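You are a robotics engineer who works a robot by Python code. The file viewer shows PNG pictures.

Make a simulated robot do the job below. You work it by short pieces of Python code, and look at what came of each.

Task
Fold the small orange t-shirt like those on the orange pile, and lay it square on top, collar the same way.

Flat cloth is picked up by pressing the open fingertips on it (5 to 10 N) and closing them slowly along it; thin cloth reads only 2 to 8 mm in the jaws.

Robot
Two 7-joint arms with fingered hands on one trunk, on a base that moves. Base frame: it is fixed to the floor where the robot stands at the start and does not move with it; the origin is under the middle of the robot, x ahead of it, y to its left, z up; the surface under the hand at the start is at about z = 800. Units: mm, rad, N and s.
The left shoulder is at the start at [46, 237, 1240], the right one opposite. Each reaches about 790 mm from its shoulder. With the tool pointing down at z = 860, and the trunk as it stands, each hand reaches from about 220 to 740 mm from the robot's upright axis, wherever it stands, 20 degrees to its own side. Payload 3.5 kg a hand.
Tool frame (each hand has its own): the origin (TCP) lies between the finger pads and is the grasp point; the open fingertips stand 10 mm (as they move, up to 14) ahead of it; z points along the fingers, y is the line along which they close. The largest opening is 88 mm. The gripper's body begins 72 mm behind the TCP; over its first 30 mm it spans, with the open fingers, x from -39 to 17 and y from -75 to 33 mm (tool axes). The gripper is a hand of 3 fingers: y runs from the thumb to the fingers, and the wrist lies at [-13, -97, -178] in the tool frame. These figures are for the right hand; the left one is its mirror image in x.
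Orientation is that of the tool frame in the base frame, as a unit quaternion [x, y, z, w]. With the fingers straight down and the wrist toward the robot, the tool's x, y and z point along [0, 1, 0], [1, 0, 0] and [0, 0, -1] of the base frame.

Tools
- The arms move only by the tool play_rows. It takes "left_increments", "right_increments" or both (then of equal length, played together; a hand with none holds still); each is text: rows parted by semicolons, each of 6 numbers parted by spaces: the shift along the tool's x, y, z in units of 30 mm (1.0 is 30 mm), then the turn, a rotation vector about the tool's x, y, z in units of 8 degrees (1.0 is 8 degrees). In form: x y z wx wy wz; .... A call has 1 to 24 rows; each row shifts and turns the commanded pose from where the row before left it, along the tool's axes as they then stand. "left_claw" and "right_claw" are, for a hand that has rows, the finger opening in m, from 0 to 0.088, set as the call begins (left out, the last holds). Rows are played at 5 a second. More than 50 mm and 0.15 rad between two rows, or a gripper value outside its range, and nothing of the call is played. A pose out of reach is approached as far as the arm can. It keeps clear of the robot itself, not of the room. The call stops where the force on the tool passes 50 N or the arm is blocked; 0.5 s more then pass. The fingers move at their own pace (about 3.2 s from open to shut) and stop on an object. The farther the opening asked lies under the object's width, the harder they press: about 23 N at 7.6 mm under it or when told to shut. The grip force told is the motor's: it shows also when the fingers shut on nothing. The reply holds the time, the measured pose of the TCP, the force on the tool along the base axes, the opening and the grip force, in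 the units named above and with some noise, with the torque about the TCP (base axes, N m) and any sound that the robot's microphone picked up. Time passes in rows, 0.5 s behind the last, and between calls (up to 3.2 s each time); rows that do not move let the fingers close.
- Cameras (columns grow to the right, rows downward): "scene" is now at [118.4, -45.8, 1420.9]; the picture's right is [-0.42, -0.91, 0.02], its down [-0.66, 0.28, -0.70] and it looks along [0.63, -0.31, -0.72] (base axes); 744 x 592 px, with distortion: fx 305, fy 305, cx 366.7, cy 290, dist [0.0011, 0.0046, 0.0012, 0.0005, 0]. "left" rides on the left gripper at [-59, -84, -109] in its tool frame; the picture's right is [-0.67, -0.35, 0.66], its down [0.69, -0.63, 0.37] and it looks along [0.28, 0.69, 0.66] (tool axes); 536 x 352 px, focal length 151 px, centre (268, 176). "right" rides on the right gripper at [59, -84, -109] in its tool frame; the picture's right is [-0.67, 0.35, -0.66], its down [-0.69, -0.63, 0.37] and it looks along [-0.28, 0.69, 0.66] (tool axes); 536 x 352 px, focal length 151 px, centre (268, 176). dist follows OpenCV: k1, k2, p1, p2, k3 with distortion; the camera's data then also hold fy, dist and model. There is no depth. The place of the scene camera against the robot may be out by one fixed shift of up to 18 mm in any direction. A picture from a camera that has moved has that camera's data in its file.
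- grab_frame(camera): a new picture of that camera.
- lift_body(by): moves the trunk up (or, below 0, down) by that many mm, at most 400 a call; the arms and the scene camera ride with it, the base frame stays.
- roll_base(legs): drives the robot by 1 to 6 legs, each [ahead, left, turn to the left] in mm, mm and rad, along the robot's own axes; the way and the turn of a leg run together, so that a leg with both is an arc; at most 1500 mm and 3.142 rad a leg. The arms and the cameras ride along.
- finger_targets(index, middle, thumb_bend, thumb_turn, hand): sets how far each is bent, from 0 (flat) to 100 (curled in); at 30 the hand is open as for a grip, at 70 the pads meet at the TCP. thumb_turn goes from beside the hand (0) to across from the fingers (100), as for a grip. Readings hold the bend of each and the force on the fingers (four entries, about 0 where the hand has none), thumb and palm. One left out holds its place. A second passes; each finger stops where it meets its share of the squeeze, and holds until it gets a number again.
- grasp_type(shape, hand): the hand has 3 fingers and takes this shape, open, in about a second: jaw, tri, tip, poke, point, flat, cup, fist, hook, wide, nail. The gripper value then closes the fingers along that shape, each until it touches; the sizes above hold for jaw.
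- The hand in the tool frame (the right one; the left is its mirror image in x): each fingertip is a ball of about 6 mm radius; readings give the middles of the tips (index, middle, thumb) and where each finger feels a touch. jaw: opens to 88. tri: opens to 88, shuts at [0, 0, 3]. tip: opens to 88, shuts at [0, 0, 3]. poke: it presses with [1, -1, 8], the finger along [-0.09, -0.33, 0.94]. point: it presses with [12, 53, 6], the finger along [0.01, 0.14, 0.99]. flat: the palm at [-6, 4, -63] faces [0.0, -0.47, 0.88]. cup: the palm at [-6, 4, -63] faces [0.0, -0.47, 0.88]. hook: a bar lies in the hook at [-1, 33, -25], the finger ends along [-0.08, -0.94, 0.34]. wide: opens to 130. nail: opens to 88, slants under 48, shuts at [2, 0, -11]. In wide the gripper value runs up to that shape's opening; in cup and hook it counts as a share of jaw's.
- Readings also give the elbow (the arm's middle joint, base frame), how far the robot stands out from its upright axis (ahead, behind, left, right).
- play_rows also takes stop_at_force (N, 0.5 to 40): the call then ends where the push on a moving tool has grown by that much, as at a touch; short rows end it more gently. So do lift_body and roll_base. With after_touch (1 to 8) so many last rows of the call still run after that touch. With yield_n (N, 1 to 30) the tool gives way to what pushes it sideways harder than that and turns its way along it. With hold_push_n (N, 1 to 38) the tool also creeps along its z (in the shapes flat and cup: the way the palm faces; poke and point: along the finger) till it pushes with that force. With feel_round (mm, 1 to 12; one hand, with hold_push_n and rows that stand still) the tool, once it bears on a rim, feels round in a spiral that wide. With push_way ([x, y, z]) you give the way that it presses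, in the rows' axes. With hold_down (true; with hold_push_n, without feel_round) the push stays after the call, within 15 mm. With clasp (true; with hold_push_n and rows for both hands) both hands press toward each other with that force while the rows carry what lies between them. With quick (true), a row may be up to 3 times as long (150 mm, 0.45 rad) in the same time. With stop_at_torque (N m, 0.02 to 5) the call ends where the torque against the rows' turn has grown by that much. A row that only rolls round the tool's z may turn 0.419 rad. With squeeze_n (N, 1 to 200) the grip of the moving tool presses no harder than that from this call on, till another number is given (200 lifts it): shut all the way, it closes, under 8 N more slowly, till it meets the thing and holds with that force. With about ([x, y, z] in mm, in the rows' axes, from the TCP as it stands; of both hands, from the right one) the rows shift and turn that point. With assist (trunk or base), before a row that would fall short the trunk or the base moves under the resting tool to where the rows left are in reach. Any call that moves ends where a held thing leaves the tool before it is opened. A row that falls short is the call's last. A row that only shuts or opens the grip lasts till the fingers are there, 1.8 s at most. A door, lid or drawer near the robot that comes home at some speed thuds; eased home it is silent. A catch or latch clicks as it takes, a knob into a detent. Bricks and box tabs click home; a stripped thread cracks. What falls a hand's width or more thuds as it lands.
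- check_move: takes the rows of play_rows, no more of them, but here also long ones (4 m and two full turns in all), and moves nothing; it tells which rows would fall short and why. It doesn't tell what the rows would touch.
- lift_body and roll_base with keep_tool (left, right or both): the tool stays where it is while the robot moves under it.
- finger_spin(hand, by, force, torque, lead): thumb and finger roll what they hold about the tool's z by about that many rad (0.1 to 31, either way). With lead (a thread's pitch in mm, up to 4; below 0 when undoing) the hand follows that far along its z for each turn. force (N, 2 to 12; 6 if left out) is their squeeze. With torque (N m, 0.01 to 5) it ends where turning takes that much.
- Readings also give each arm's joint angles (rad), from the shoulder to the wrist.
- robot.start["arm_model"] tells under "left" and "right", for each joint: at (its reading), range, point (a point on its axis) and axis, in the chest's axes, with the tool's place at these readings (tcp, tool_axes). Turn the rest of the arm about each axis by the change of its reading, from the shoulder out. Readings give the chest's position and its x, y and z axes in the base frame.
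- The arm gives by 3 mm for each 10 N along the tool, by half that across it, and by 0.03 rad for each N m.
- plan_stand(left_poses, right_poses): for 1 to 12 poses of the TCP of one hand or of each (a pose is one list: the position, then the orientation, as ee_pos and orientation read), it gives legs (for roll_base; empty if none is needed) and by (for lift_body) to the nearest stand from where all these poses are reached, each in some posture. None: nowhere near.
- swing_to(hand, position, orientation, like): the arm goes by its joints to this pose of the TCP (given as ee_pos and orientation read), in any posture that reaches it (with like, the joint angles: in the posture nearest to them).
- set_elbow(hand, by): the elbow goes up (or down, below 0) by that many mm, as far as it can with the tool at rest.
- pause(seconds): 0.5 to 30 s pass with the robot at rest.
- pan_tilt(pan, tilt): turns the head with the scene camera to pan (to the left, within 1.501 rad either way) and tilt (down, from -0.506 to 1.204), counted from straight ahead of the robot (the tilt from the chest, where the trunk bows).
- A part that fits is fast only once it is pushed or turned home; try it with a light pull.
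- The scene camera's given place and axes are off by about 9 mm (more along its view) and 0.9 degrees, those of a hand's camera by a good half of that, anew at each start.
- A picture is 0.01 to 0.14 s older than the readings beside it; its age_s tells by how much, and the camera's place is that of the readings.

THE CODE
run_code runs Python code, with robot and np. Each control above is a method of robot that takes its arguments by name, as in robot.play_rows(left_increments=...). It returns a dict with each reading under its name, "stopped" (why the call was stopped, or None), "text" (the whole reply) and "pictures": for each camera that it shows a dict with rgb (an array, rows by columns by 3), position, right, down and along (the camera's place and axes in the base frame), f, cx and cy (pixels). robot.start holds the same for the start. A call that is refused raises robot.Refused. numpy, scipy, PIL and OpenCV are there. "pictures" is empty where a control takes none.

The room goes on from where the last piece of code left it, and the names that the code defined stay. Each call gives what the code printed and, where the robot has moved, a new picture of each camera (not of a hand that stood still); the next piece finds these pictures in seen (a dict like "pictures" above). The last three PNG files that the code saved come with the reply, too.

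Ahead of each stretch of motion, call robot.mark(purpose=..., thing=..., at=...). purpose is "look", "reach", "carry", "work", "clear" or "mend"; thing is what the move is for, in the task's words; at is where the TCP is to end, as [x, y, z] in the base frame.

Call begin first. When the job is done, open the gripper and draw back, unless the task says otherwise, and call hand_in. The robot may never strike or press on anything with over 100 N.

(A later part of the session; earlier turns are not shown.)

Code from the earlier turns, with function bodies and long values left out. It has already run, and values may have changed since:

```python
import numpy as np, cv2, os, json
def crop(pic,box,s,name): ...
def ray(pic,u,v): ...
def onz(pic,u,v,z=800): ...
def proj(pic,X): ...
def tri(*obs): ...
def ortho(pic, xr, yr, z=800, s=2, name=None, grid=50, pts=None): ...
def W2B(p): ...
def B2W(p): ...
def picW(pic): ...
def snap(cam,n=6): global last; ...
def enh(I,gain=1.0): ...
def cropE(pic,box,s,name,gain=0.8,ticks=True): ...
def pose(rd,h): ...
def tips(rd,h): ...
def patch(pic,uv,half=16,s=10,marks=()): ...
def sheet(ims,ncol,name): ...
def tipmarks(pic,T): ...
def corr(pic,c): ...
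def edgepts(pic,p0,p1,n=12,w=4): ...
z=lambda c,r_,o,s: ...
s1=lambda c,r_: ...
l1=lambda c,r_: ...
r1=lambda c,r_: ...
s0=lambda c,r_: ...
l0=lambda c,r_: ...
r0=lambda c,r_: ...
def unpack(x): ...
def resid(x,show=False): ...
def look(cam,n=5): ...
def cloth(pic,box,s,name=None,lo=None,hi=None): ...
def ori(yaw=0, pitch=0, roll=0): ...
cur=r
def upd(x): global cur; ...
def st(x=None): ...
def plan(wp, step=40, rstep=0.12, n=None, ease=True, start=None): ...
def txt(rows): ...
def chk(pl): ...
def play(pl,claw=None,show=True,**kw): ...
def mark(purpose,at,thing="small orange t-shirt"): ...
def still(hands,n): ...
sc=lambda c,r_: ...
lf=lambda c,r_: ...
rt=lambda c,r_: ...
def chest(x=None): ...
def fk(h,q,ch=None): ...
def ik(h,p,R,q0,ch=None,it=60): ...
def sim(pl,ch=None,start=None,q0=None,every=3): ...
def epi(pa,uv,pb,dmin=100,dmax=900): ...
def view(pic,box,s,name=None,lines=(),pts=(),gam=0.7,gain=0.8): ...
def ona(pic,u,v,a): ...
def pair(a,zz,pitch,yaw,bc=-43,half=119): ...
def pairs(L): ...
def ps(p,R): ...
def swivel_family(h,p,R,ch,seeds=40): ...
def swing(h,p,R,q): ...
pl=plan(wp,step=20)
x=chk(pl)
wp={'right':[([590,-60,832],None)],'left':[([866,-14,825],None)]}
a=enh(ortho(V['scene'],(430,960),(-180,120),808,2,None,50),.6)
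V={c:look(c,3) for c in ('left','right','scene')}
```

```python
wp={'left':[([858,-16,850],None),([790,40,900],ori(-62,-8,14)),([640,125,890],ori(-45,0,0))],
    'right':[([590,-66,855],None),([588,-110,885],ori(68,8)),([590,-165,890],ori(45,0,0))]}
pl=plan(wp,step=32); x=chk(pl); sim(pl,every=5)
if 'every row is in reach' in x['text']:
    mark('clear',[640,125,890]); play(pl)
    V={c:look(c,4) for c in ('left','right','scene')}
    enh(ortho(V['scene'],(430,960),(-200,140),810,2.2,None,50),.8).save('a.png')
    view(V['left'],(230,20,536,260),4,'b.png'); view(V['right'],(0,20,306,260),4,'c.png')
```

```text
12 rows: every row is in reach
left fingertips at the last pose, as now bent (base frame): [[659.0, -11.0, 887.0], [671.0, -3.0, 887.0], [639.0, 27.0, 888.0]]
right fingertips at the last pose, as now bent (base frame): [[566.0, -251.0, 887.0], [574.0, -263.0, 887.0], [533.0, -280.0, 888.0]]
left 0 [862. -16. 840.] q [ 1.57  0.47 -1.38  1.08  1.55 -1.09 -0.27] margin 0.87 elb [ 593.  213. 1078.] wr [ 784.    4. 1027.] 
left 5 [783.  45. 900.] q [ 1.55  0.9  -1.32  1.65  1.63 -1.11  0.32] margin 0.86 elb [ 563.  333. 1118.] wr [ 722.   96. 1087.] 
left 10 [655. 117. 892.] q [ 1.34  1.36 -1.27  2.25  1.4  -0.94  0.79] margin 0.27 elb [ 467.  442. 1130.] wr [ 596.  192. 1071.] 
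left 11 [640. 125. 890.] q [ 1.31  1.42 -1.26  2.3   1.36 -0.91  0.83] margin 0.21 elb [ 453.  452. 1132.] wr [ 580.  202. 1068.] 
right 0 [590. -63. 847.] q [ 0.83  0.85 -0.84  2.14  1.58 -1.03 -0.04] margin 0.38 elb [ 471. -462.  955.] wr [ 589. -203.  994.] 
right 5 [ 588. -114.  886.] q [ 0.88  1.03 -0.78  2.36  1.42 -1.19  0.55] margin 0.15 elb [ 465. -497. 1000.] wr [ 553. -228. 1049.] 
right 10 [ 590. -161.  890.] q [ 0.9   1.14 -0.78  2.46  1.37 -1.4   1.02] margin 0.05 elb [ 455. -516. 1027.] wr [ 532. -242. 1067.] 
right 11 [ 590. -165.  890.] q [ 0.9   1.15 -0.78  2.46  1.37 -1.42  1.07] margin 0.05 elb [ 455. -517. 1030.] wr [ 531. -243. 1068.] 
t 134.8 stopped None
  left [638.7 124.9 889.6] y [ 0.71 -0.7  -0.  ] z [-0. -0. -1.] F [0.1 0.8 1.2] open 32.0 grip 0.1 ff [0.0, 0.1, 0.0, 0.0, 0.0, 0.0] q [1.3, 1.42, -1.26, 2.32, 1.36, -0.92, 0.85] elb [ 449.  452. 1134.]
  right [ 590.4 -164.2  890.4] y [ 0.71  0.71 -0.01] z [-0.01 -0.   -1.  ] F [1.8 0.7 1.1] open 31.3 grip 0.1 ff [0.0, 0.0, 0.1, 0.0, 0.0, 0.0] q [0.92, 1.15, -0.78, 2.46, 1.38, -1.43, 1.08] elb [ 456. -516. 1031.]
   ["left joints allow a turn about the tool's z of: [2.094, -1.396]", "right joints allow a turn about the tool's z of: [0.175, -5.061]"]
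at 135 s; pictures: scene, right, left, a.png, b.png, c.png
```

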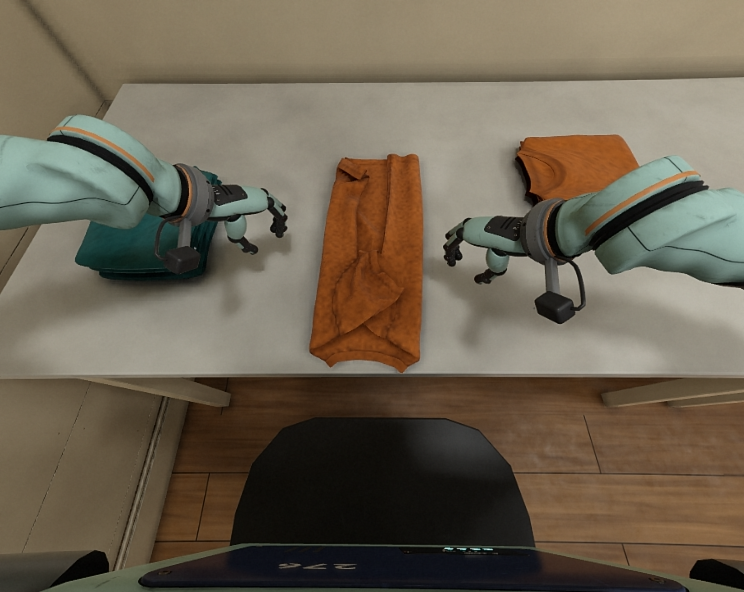

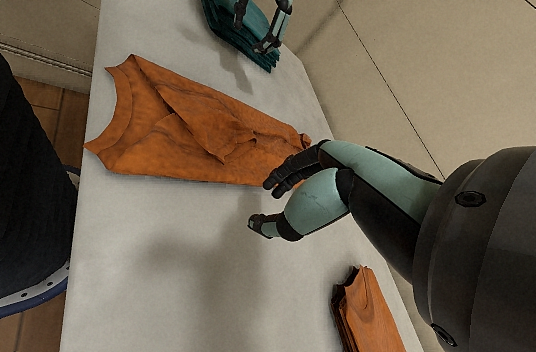

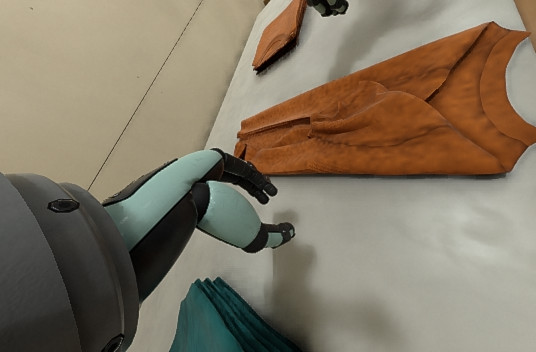

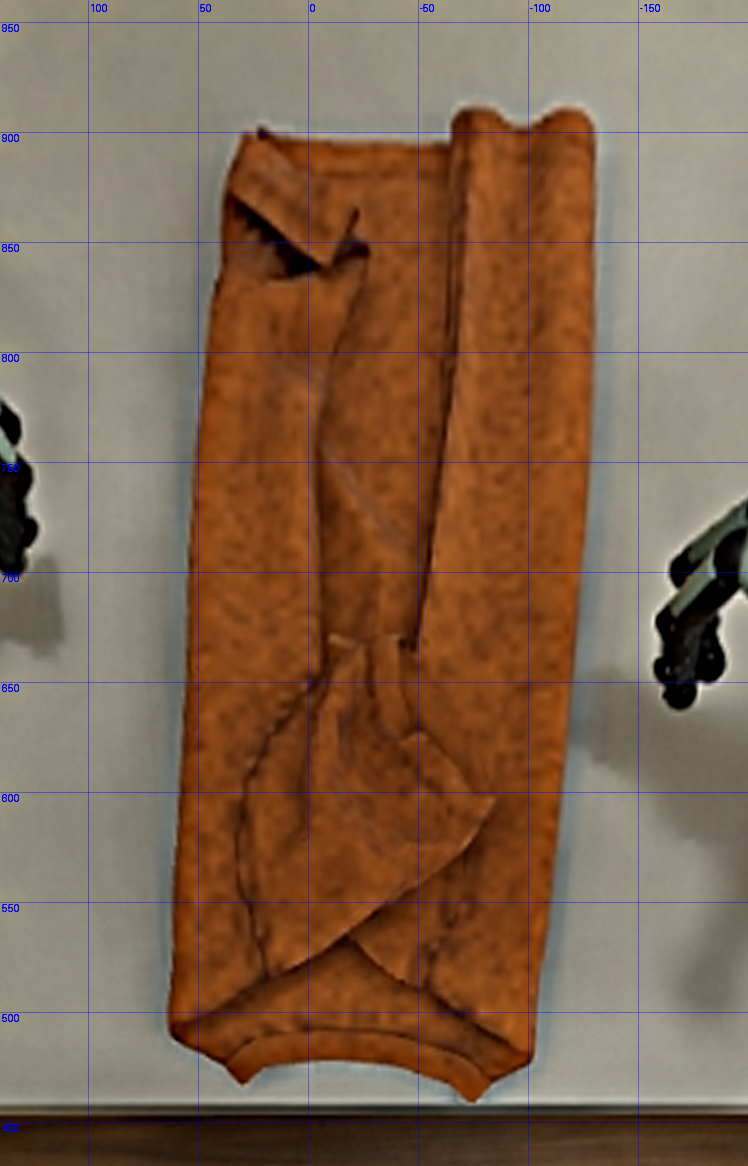

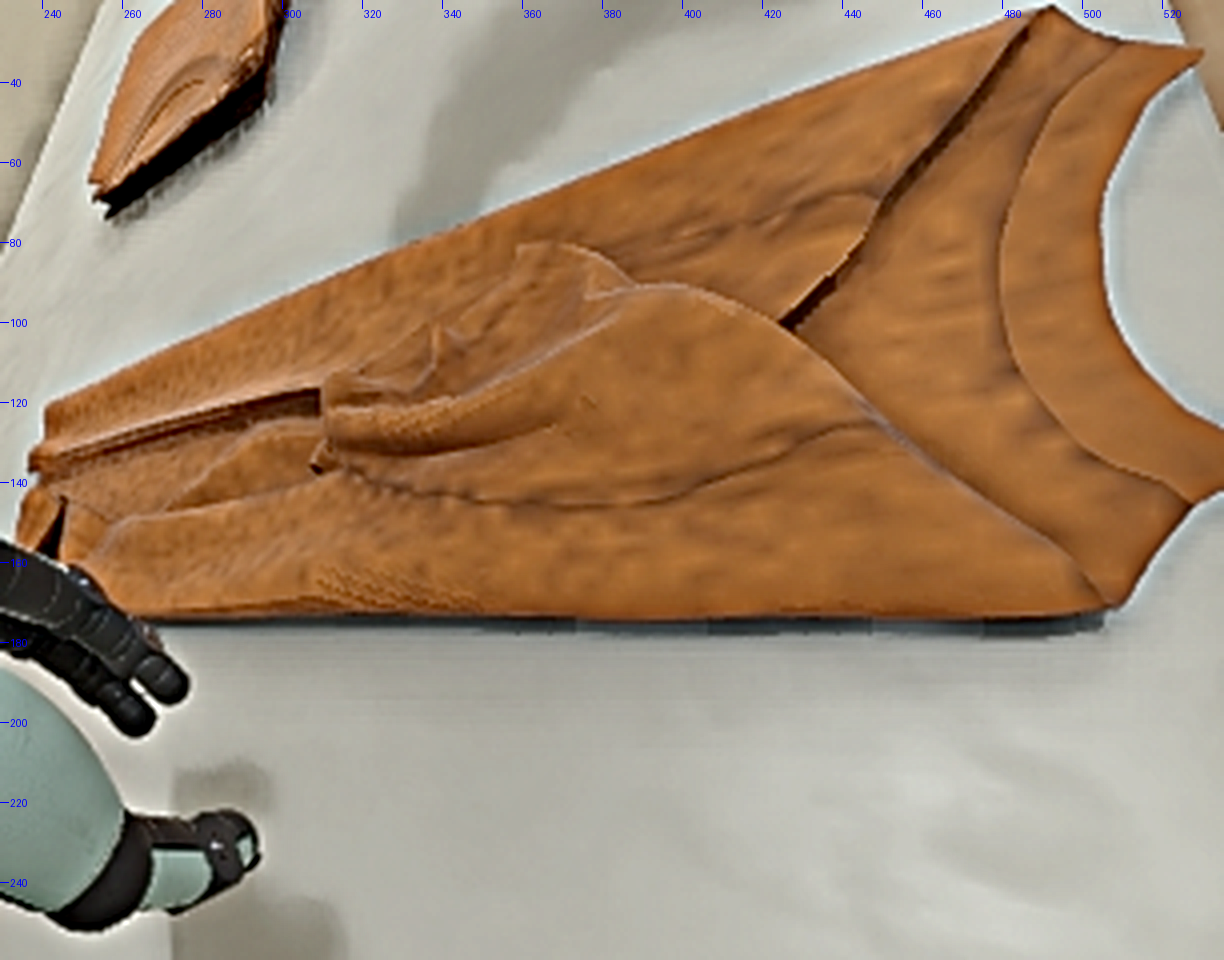

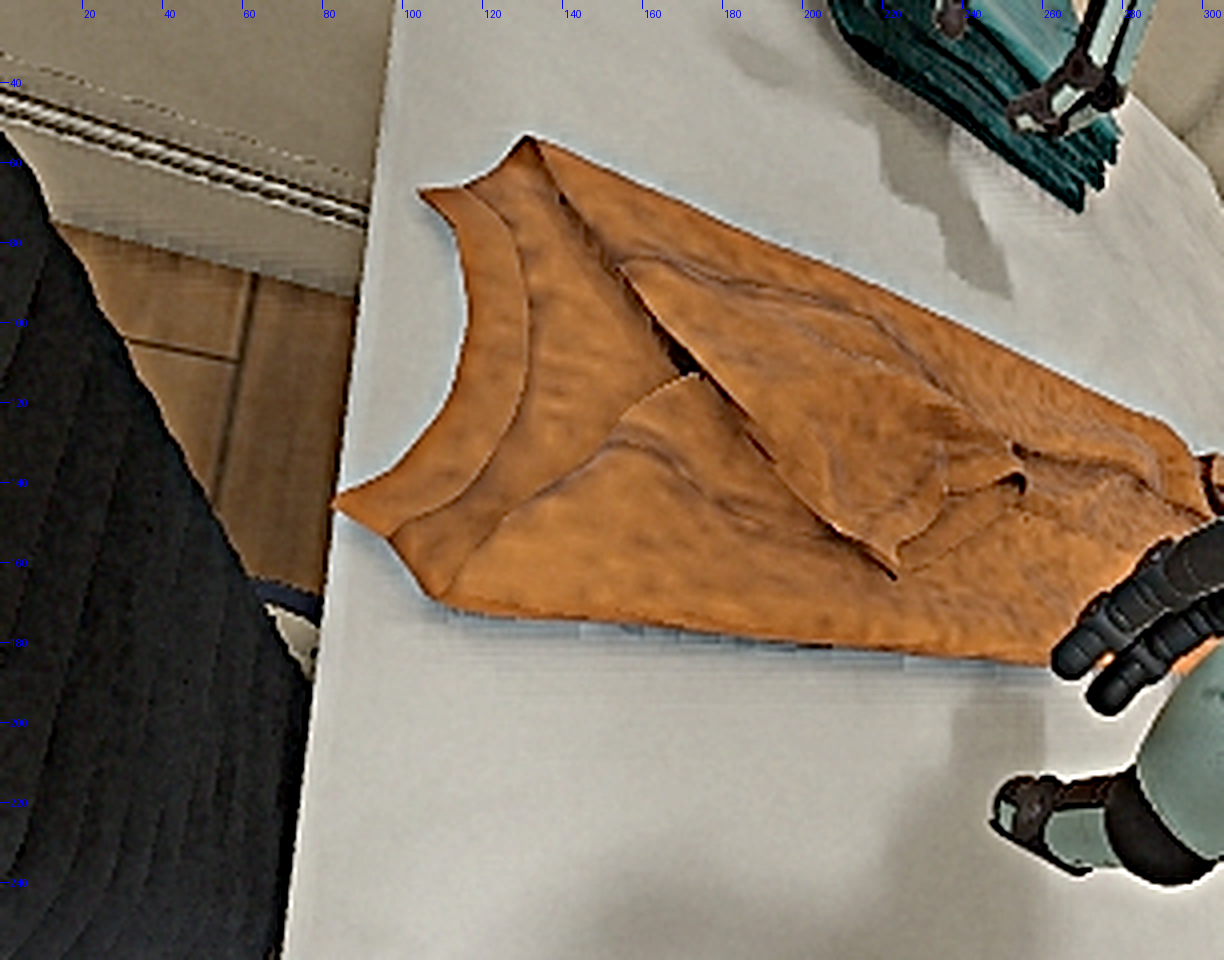

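```python
V={c:look(c,8) for c in ('left','right','scene')}
view(V['scene'],(325,145,400,205),13,'a.png',gain=1.2,lines=[epi(V['left'],uv,V['scene'],200,500)[1] for uv in [(239,141.5),(245,143.5),(244,155),(234,152)]])
view(V['left'],(220,110,290,180),12,'b.png',gain=1.2); view(V['right'],(270,115,330,165),14,'c.png',gain=1.2)
```

```text
at 135 s; pictures: a.png, b.png, c.png
```

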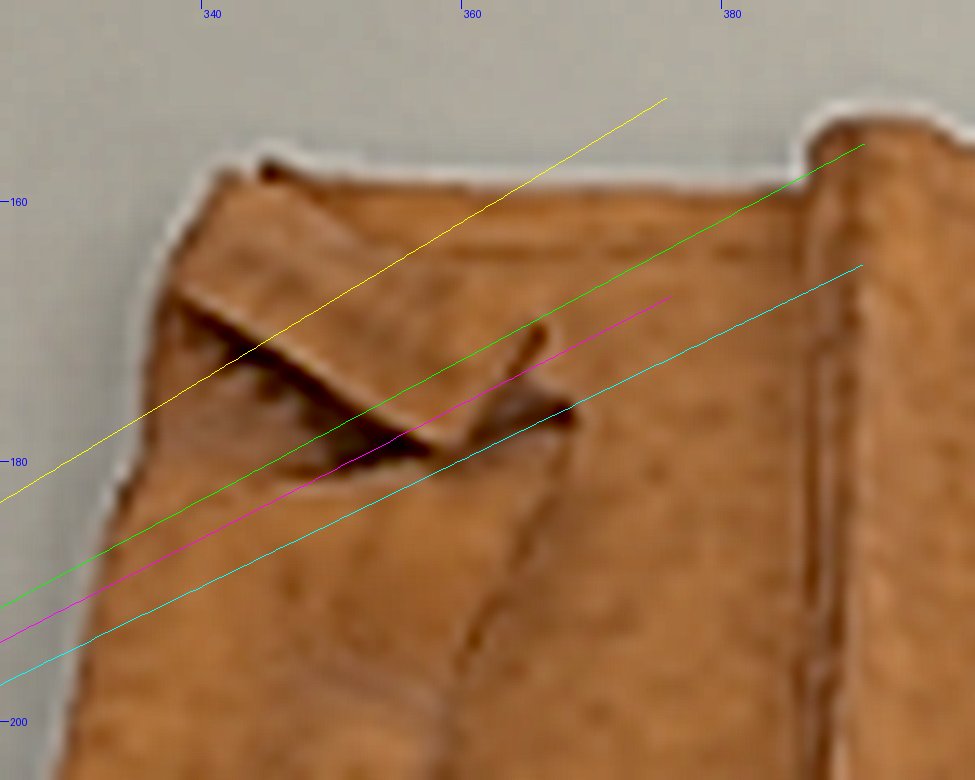

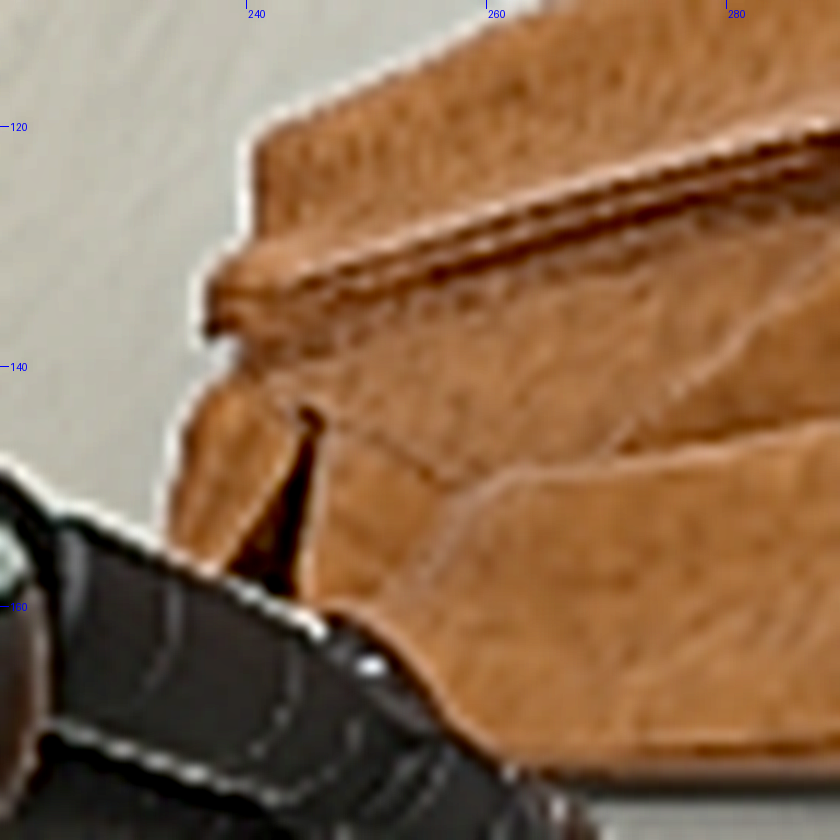

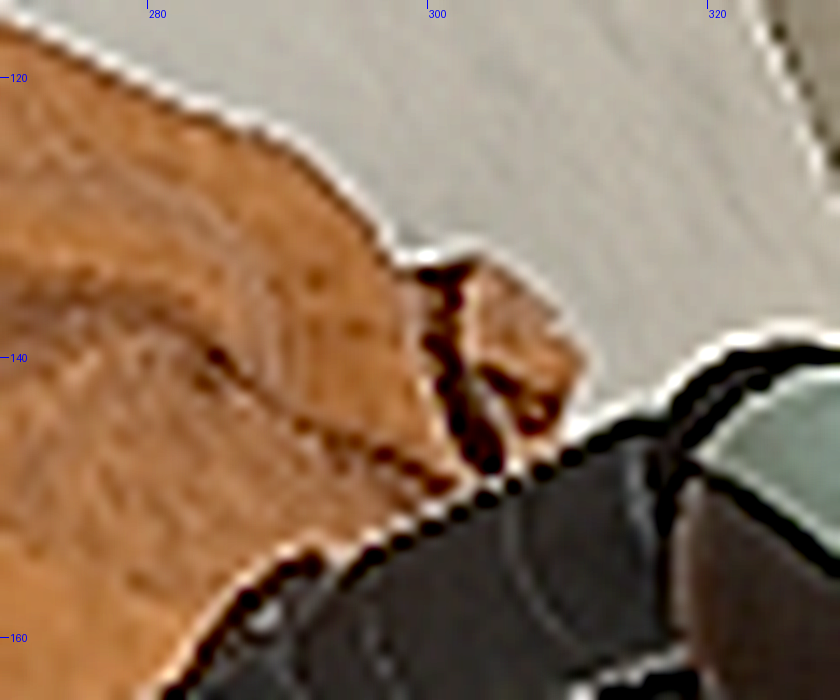

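```python
pl=plan({'left':[([760,50,880],ori(-40)),([828,8,858],ori(-35))]},step=35); x=chk(pl)
if 'every row is in reach' in x['text']:
    mark('mend',[842,-5,822],thing="hem corner of the small orange t-shirt"); play(pl,claw={'left':26})
    VO=dict(V); V={c:look(c,4) for c in ('left','scene')}
    view(V['left'],(240,130,400,270),7,'a.png',gain=1.0)
    enh(ortho(V['left'],(780,940),(-90,70),815,5,None,20),.8).save('b.png')
```

```text
8 rows: every row is in reach
left fingertips at the last pose, as now bent (base frame): [[828.0, -159.0, 856.0], [838.0, -149.0, 856.0], [801.0, -124.0, 857.0]]
t 136.9 stopped None
  left [827.7   6.6 859. ] y [ 0.82 -0.58 -0.  ] z [-0.  0. -1.] F [ 0.2  0.1 -1.2] open 24.1 grip 0.0 ff [0.0, 0.0, 0.0, 0.1, 0.1, 0.0] q [1.48, 0.73, -1.29, 1.42, 1.43, -1.01, 0.78] elb [ 574.  294. 1079.]
  right [ 590.2 -164.8  890.4] y [ 0.71  0.71 -0.  ] z [-0. -0. -1.] F [1.4 1.  1.1] open 31.3 grip 0.0 ff [0.0, 0.0, 0.1, 0.1, 0.0, 0.0] q [0.92, 1.15, -0.78, 2.47, 1.38, -1.44, 1.08] elb [ 456. -516. 1031.]
   ["left joints allow a turn about the tool's z of: [1.222, -2.094]"]
at 137 s; pictures: scene, left, a.png, b.png
```

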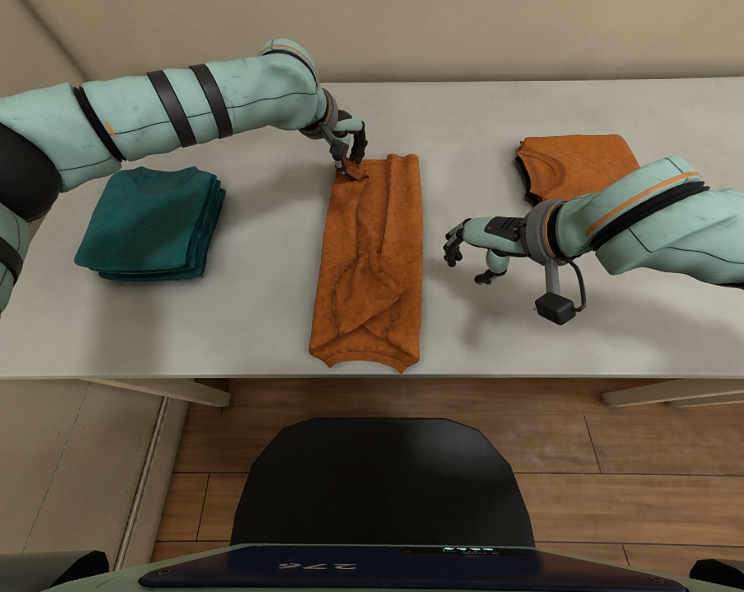

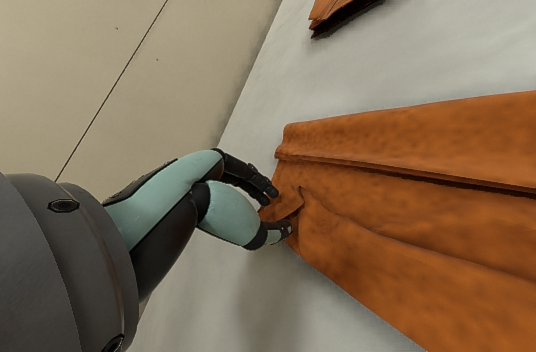

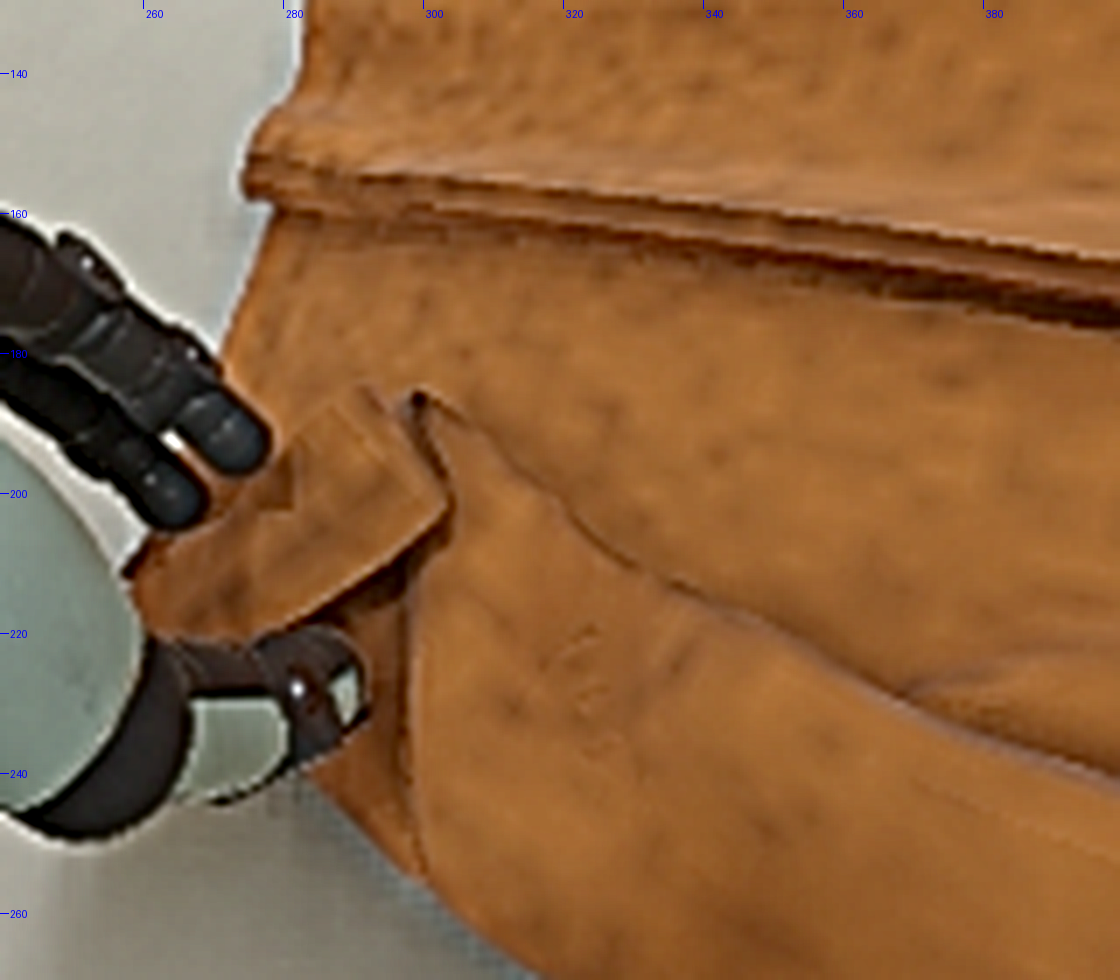

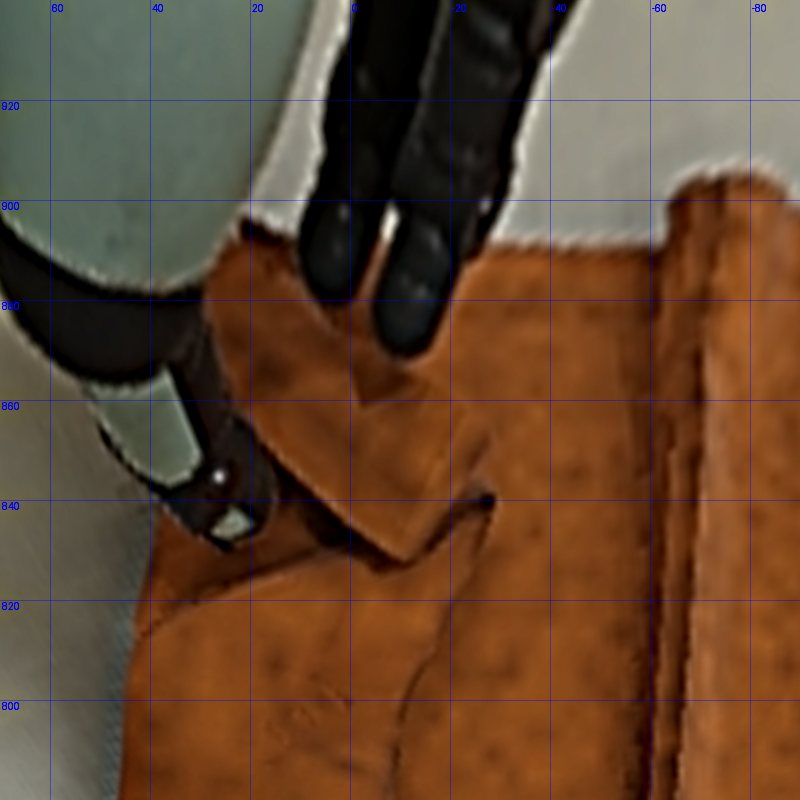

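```python
print('tip',tri((V['left'],304,201.5),(VO['scene'],359.5,179)))
print('foldend',tri((V['left'],292,185),(VO['scene'],366,169.5)))
print('notch',tri((V['left'],299,187),(VO['scene'],368.5,177)))
print('far',tri((V['left'],258,211),(VO['scene'],345,157.5)))
print('hump',tri((V['left'],299,215),(VO['scene'],352,181.5)))
print('hump2',tri((V['left'],300,253),(VO['scene'],334,182)))
print('Rflap',tri((V['left'],275,157),(VO['scene'],386.5,155)))
```

```text
tip (array([816.8,  -9.9, 832. ]), [0.1, 0.1])
foldend (array([830.3, -22.2, 842.1]), [0.2, 0.2])
notch (array([841.1, -27.1, 813.4]), [0.1, 0.1])
far (array([896.2,  21. , 813.1]), [0.6, 0.6])
hump (array([828.6,   5.2, 814.1]), [0.3, 0.3])
hump2 (array([800.6,  35.8, 840.2]), [1.3, 1.3])
Rflap (array([896.6, -64.1, 818.3]), [0.2, 0.2])
at 137 s; pictures: none, as the robot has not moved
```

```python
for n,uv in (('tip',(304,201.5)),('foldend',(292,185)),('notch',(299,187))):
    o,d=ray(V['left'],*uv)
    print(n,[(zz,(o+d*(zz-o[2])/d[2]).round(0).tolist()[:2],proj(VO['left'],o+d*(zz-o[2])/d[2]).round(1).tolist(),proj(VO['right'],o+d*(zz-o[2])/d[2]).round(1).tolist()) for zz in (808,816,824,832)])
```

```text
tip [(808, [832.0, -12.0], [248.5, 150.5], [298.6, 146.4]), (816, [827.0, -11.0], [247.2, 148.9], [299.8, 144.4]), (824, [822.0, -11.0], [245.9, 147.2], [301.1, 142.2]), (832, [817.0, -10.0], [244.5, 145.4], [302.4, 139.9])]
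foldend [(808, [857.0, -29.0], [244.1, 146.2], [305.6, 153.2]), (816, [850.0, -27.0], [243.0, 144.8], [306.6, 151.0]), (824, [844.0, -26.0], [241.9, 143.3], [307.6, 148.7]), (832, [838.0, -24.0], [240.7, 141.7], [308.6, 146.3])]
notch [(808, [845.0, -28.0], [246.8, 145.7], [303.2, 152.4]), (816, [839.0, -27.0], [245.7, 144.2], [304.2, 150.2]), (824, [834.0, -25.0], [244.4, 142.7], [305.3, 147.8]), (832, [828.0, -24.0], [243.1, 141.1], [306.5, 145.4])]
at 137 s; pictures: none, as the robot has not moved
```

```python
play(plan({'left':[([823,-6,828],ori(-25))]},step=14),show=False)
V={c:look(c,2) for c in ('left',)}; a=view(V['left'],(230,150,350,270),5,gam=.7)
play(still(['left'],1),claw={'left':0},show=False)
play(plan({'left':[([836,-11,842],ori(-25))]},step=12))
V={c:look(c,2) for c in ('left',)}; sheet([a,view(V['left'],(230,150,350,270),5,gam=.7)],2,'a.png')
```

```text
t 141.5 stopped None
  left [836.1 -10.9 842.1] y [ 0.91 -0.42 -0.  ] z [-0. -0. -1.] F [ 0.7 -0.9 -0.1] open 0.0 grip 23.2 ff [0.0, 0.1, 0.0, 0.0, 0.0, 0.0] q [1.49, 0.64, -1.33, 1.36, 1.3, -1.05, 1.06] elb [ 581.  269. 1072.]
  right [ 590.3 -165.   890.2] y [ 0.71  0.71 -0.  ] z [-0. -0. -1.] F [1.4 1.  1. ] open 31.3 grip 0.0 ff [0.1, 0.1, 0.0, 0.0, 0.0, 0.0] q [0.91, 1.15, -0.78, 2.47, 1.38, -1.44, 1.08] elb [ 455. -517. 1031.]
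   ["left joints allow a turn about the tool's z of: [1.222, -1.571]"]
at 142 s; pictures: scene, left, a.png
```

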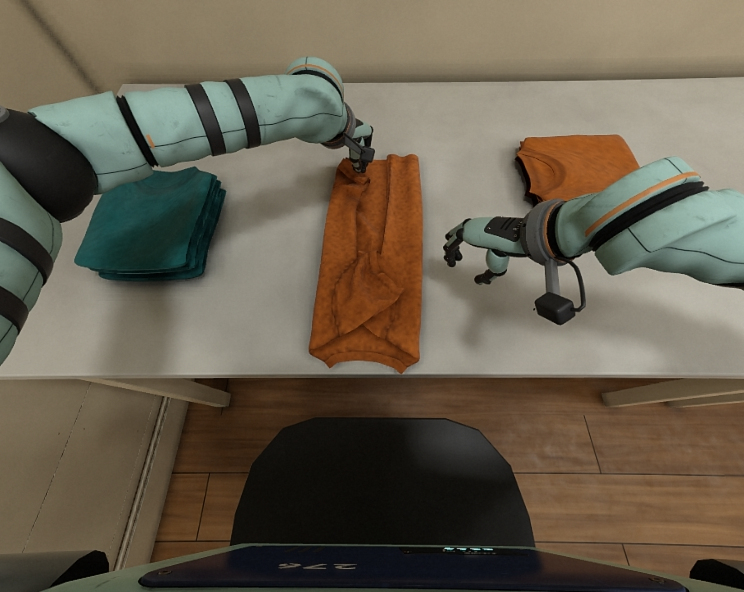

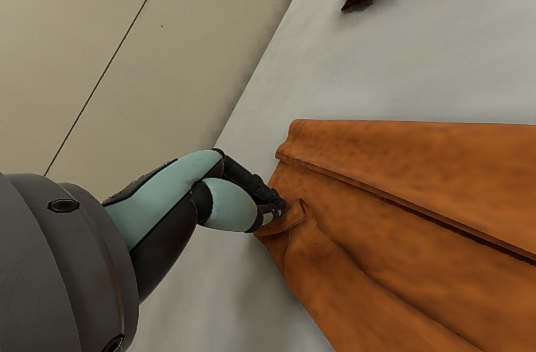

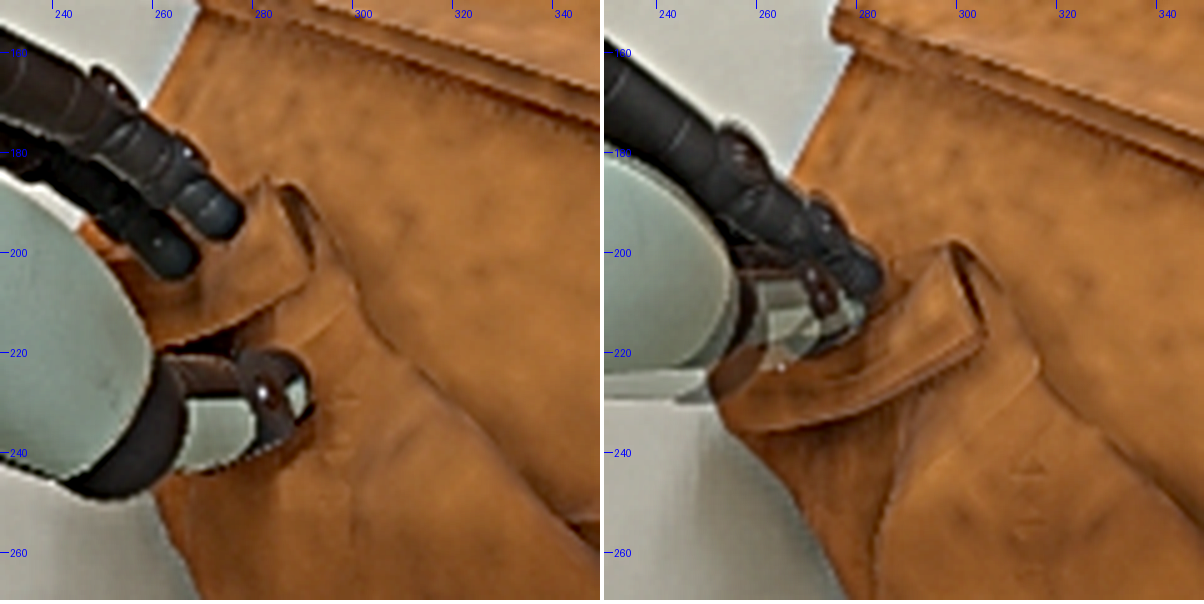

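```python
V={c:look(c,4) for c in ('left','scene','right')}
o,d=ray(V['left'],305,216)
for zz in (808,816,824,832):
    X=o+d*(zz-o[2])/d[2]; print(X.round(),proj(V['right'],X).round(1),proj(V['scene'],X).round(1))
view(V['left'],(235,170,345,270),8,'a.png',gain=1.0); view(V['right'],(270,115,330,165),14,'c.png',gain=1.2); view(V['scene'],(325,145,400,205),11,'b.png',gain=1.2)
```

```text
[824. -16. 808.] [297.4 147.2] [362.6 185.7]
[820. -17. 816.] [298.9 145.7] [362.9 184.4]
[815. -18. 824.] [300.4 144.1] [363.2 183.1]
[810. -18. 832.] [302.  142.4] [363.6 181.8]
at 142 s; pictures: a.png, c.png, b.png
```

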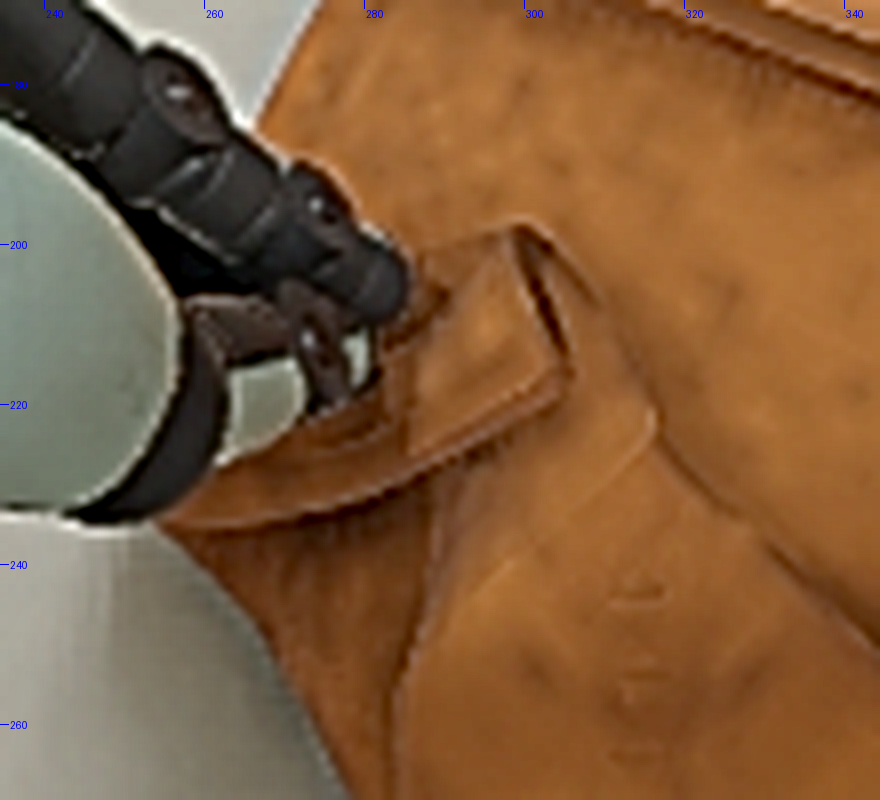

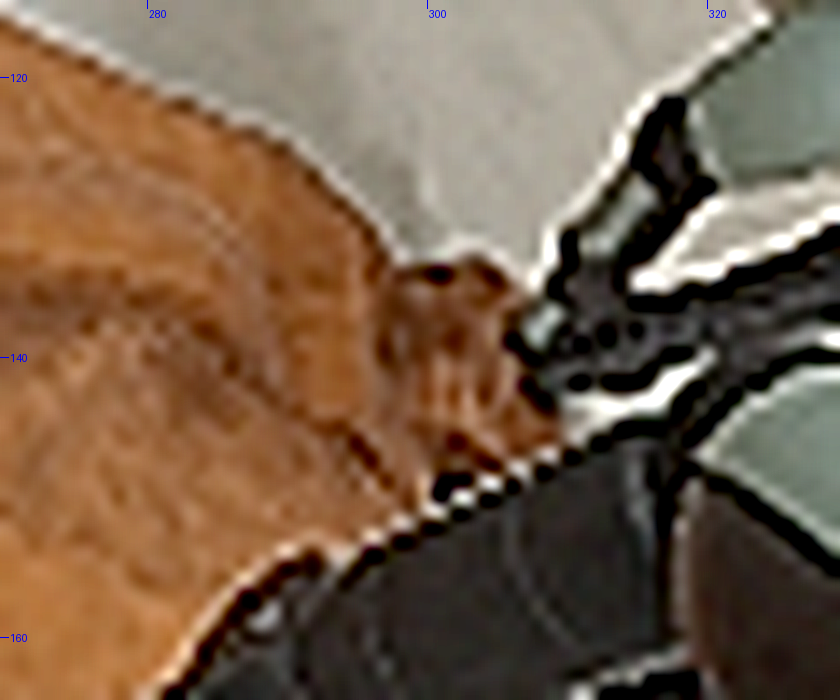

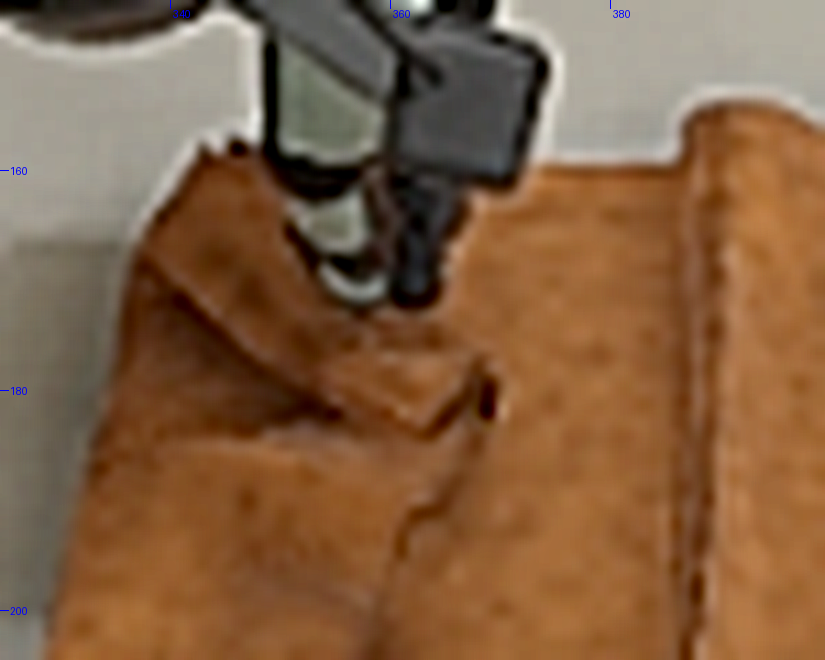

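```python
for uv in [(258,235),(275,232),(288,226),(298,221)]:
    o,d=ray(V['left'],*uv)
    print(uv,[((o+d*(zz-o[2])/d[2]).round(0).tolist(),proj(V['scene'],o+d*(zz-o[2])/d[2]).round(1).tolist(),proj(V['right'],o+d*(zz-o[2])/d[2]).round(1).tolist()) for zz in (812,822,832)])
for uv in [(288,236),(283,256)]:
    o,d=ray(V['left'],*uv)
    print('hump',uv,[((o+d*(zz-o[2])/d[2]).round(0).tolist(),proj(V['scene'],o+d*(zz-o[2])/d[2]).round(1).tolist(),proj(V['right'],o+d*(zz-o[2])/d[2]).round(1).tolist()) for zz in (812,822,832)])
```

```text
(258, 235) [([866.0, 33.0, 812.0], [338.8, 168.9], [302.1, 134.2]), ([857.0, 28.0, 822.0], [340.4, 168.1], [303.6, 133.0]), ([848.0, 24.0, 832.0], [342.1, 167.4], [305.3, 131.6])]
(275, 232) [([846.0, 16.0, 812.0], [346.6, 176.2], [299.7, 137.7]), ([838.0, 13.0, 822.0], [347.9, 175.1], [301.4, 136.2]), ([831.0, 9.0, 832.0], [349.1, 173.9], [303.3, 134.6])]
(288, 226) [([834.0, 2.0, 812.0], [353.6, 180.5], [298.8, 141.3]), ([828.0, -0.0, 822.0], [354.4, 179.1], [300.6, 139.6]), ([821.0, -3.0, 832.0], [355.3, 177.7], [302.5, 137.8])]
(298, 221) [([826.0, -8.0, 812.0], [358.7, 183.4], [298.3, 144.1]), ([820.0, -10.0, 822.0], [359.3, 181.9], [300.1, 142.2]), ([814.0, -12.0, 832.0], [359.9, 180.3], [302.1, 140.3])]
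hump (288, 236) [([829.0, 10.0, 812.0], [349.3, 182.5], [296.8, 138.3]), ([823.0, 7.0, 822.0], [350.4, 181.0], [298.7, 136.7]), ([817.0, 4.0, 832.0], [351.6, 179.5], [300.7, 135.1])]
hump (283, 256) [([824.0, 29.0, 812.0], [339.7, 184.5], [293.7, 131.9]), ([818.0, 25.0, 822.0], [341.3, 182.9], [295.7, 130.6]), ([812.0, 21.0, 832.0], [343.0, 181.2], [297.9, 129.3])]
at 142 s; pictures: none, as the robot has not moved
```

```python
play(plan({'left':[([838,14,845],ori(-42,8)),([842,13,819.5],ori(-42,8))]},step=12),claw={'left':20})
V={c:look(c,2) for c in ('left',)}; a=view(V['left'],(230,150,350,270),5,gam=.7)
rl=np.zeros((8,6)); rl[:4,1]=2/30; rl[:4,2]=0.5/30
play({'left':rl},claw={'left':0},show=False)
V={c:look(c,1) for c in ('left',)}; b=view(V['left'],(230,150,350,270),5,gam=.7)
play(plan({'left':[([858,1,834],ori(-42,4))]},step=10))
V={c:look(c,2) for c in ('left',)}; sheet([a,b,view(V['left'],(230,150,350,270),5,gam=.7)],3,'a.png')
```

```text
t 144.1 stopped None
  left [842.1  13.5 819.6] y [ 0.74 -0.66  0.14] z [ 0.11 -0.09 -0.99] F [ 0.8 -0.9  0.8] open 19.7 grip 0.0 ff [0.0, 0.1, 0.0, 0.0, 0.0, 0.0] q [1.36, 0.74, -1.28, 1.36, 1.32, -0.7, 0.51] elb [ 563.  306. 1047.]
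  right [ 590.4 -164.7  890.3] y [ 0.71  0.71 -0.  ] z [-0. -0. -1.] F [1.2 1.1 1.9] open 31.3 grip 0.2 ff [0.0, 0.1, 0.0, 0.0, 0.1, 0.0] q [0.91, 1.15, -0.78, 2.47, 1.38, -1.44, 1.08] elb [ 455. -517. 1031.]
   ["left joints allow a turn about the tool's z of: [0.0, -2.269]"]
t 147.1 stopped None
  left [857.4   0.4 834.1] y [ 0.74 -0.67  0.07] z [ 0.05 -0.05 -1.  ] F [ 0.7 -0.3 -1.2] open 0.0 grip 23.2 ff [0.0, 0.1, 0.0, 0.0, 0.0, 0.0] q [1.44, 0.66, -1.29, 1.22, 1.51, -0.8, 0.4] elb [ 576.  278. 1060.]
  right [ 590.3 -164.8  890.3] y [ 0.71  0.71 -0.  ] z [-0. -0. -1.] F [1.2 1.  1.7] open 31.3 grip 0.1 ff [0.1, 0.1, 0.0, 0.0, 0.1, 0.0] q [0.91, 1.15, -0.78, 2.47, 1.38, -1.44, 1.08] elb [ 455. -517. 1031.]
   ["left joints allow a turn about the tool's z of: [0.873, -1.92]"]
at 148 s; pictures: scene, left, a.png
```

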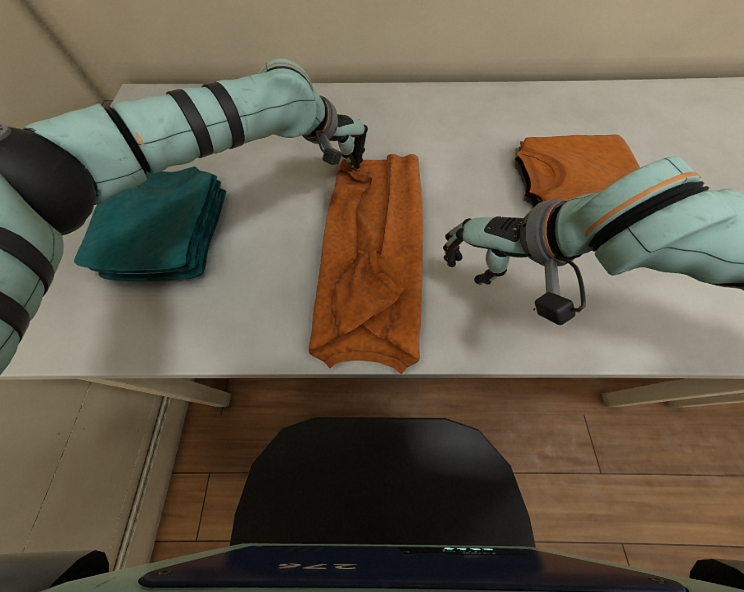

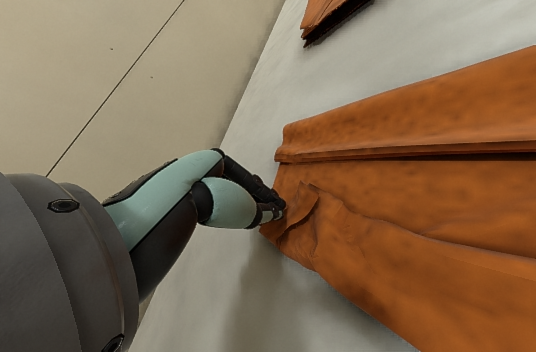

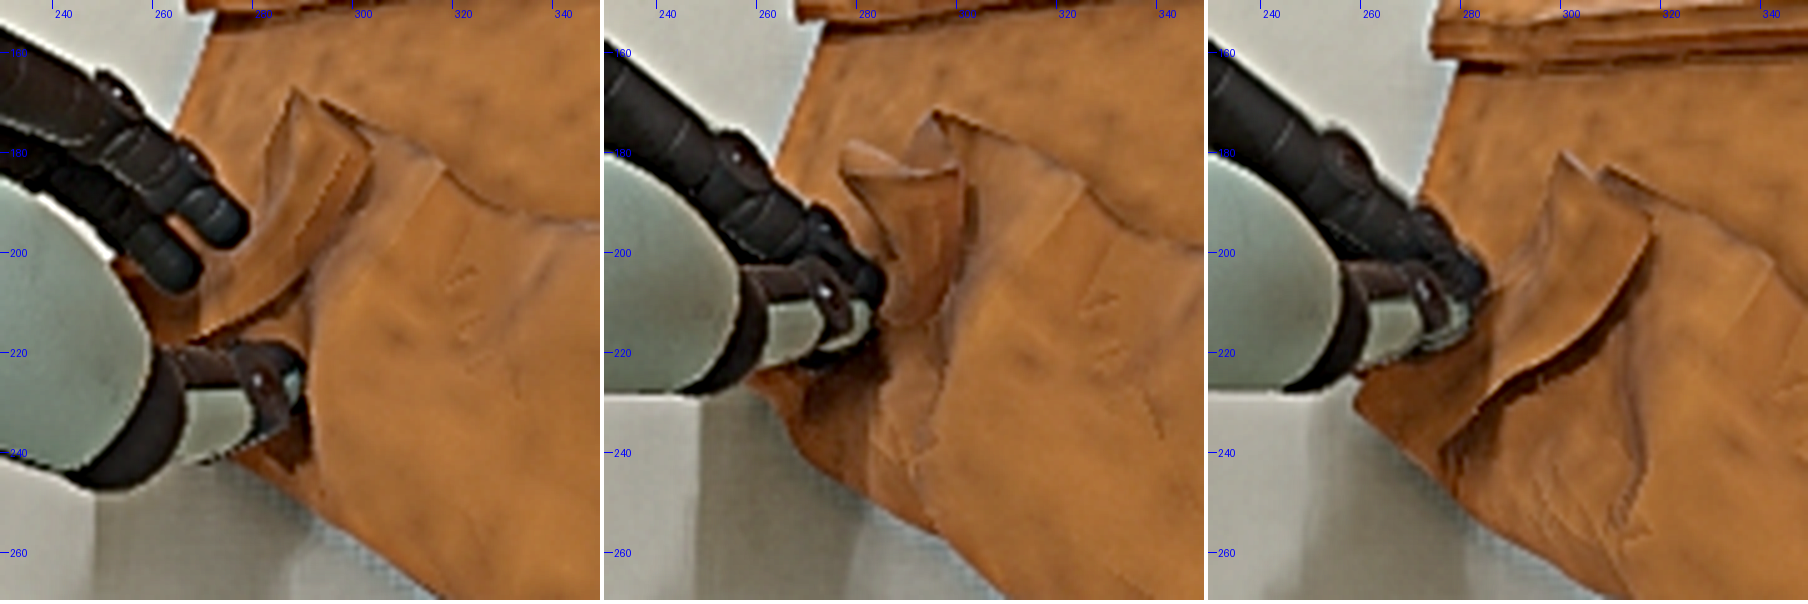

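```python
Rp=ori(-28,20); th=np.array([0,-31,1.5]); T=lambda p:np.array(p)-Rp@th
pl=plan({'left':[(T([829,9,838]),Rp),(T([831,8,817]),Rp)]},step=14)
x=chk(plan({'left':[(T([829,9,838]),Rp),(T([831,8,817]),Rp),(T([900,-24,817]),Rp)]},step=14))
if 'every row is in reach' in x['text']:
    play(pl,claw={'left':50})
    V={c:look(c,1) for c in ('left',)}; a=view(V['left'],(230,150,350,280),5,gam=.7); print(tips(cur,'left').round())
    play(plan({'left':[(T([868,-10,816]),Rp)]},step=9))
    V={c:look(c,2) for c in ('left','scene')}; sheet([a,view(V['left'],(230,150,350,280),5,gam=.7)],2,'a.png')
```

```text
12 rows: every row is in reach
left fingertips at the last pose, as now bent (base frame): [[903.0, -207.0, 827.0], [912.0, -194.0, 826.0], [904.0, -198.0, 827.0]]
t 150.1 stopped None
  left [856.3  -5.3 828.4] y [ 0.83 -0.44  0.35] z [ 0.31 -0.16 -0.94] F [ 1.  -0.1  1.9] open 51.7 grip 0.0 ff [0.0, 0.0, 0.0, 0.0, 0.1, 0.0] q [1.24, 0.68, -1.18, 1.47, 0.66, -0.77, 1.16] elb [ 552.  304. 1011.]
  right [ 590.3 -164.8  890.3] y [ 0.71  0.71 -0.  ] z [-0. -0. -1.] F [1.  1.  1.9] open 31.3 grip 0.0 ff [0.1, 0.0, 0.0, 0.0, 0.1, 0.0] q [0.91, 1.15, -0.78, 2.47, 1.38, -1.44, 1.08] elb [ 455. -517. 1031.]
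   ["left joints allow a turn about the tool's z of: [0.349, -2.094]"]
[[881. -24. 836.]
 [887. -12. 835.]
 [830.   9. 815.]]
t 151.6 stopped None
  left [893.6 -23.3 828.5] y [ 0.83 -0.44  0.34] z [ 0.3  -0.16 -0.94] F [0.  0.9 0.9] open 52.0 grip 0.0 ff [0.0, 0.0, 0.0, 0.0, 0.0, 0.0] q [1.32, 0.57, -1.22, 1.23, 0.75, -0.66, 1.03] elb [ 569.  265. 1021.]
  right [ 590.3 -164.9  890.3] y [ 0.71  0.71 -0.  ] z [-0. -0. -1.] F [1.  1.  1.9] open 31.3 grip 0.1 ff [0.1, 0.0, 0.1, 0.0, 0.1, 0.1] q [0.91, 1.15, -0.78, 2.47, 1.38, -1.44, 1.08] elb [ 455. -517. 1032.]
   ["left joints allow a turn about the tool's z of: [0.175, -1.745]"]
at 152 s; pictures: scene, left, a.png
```

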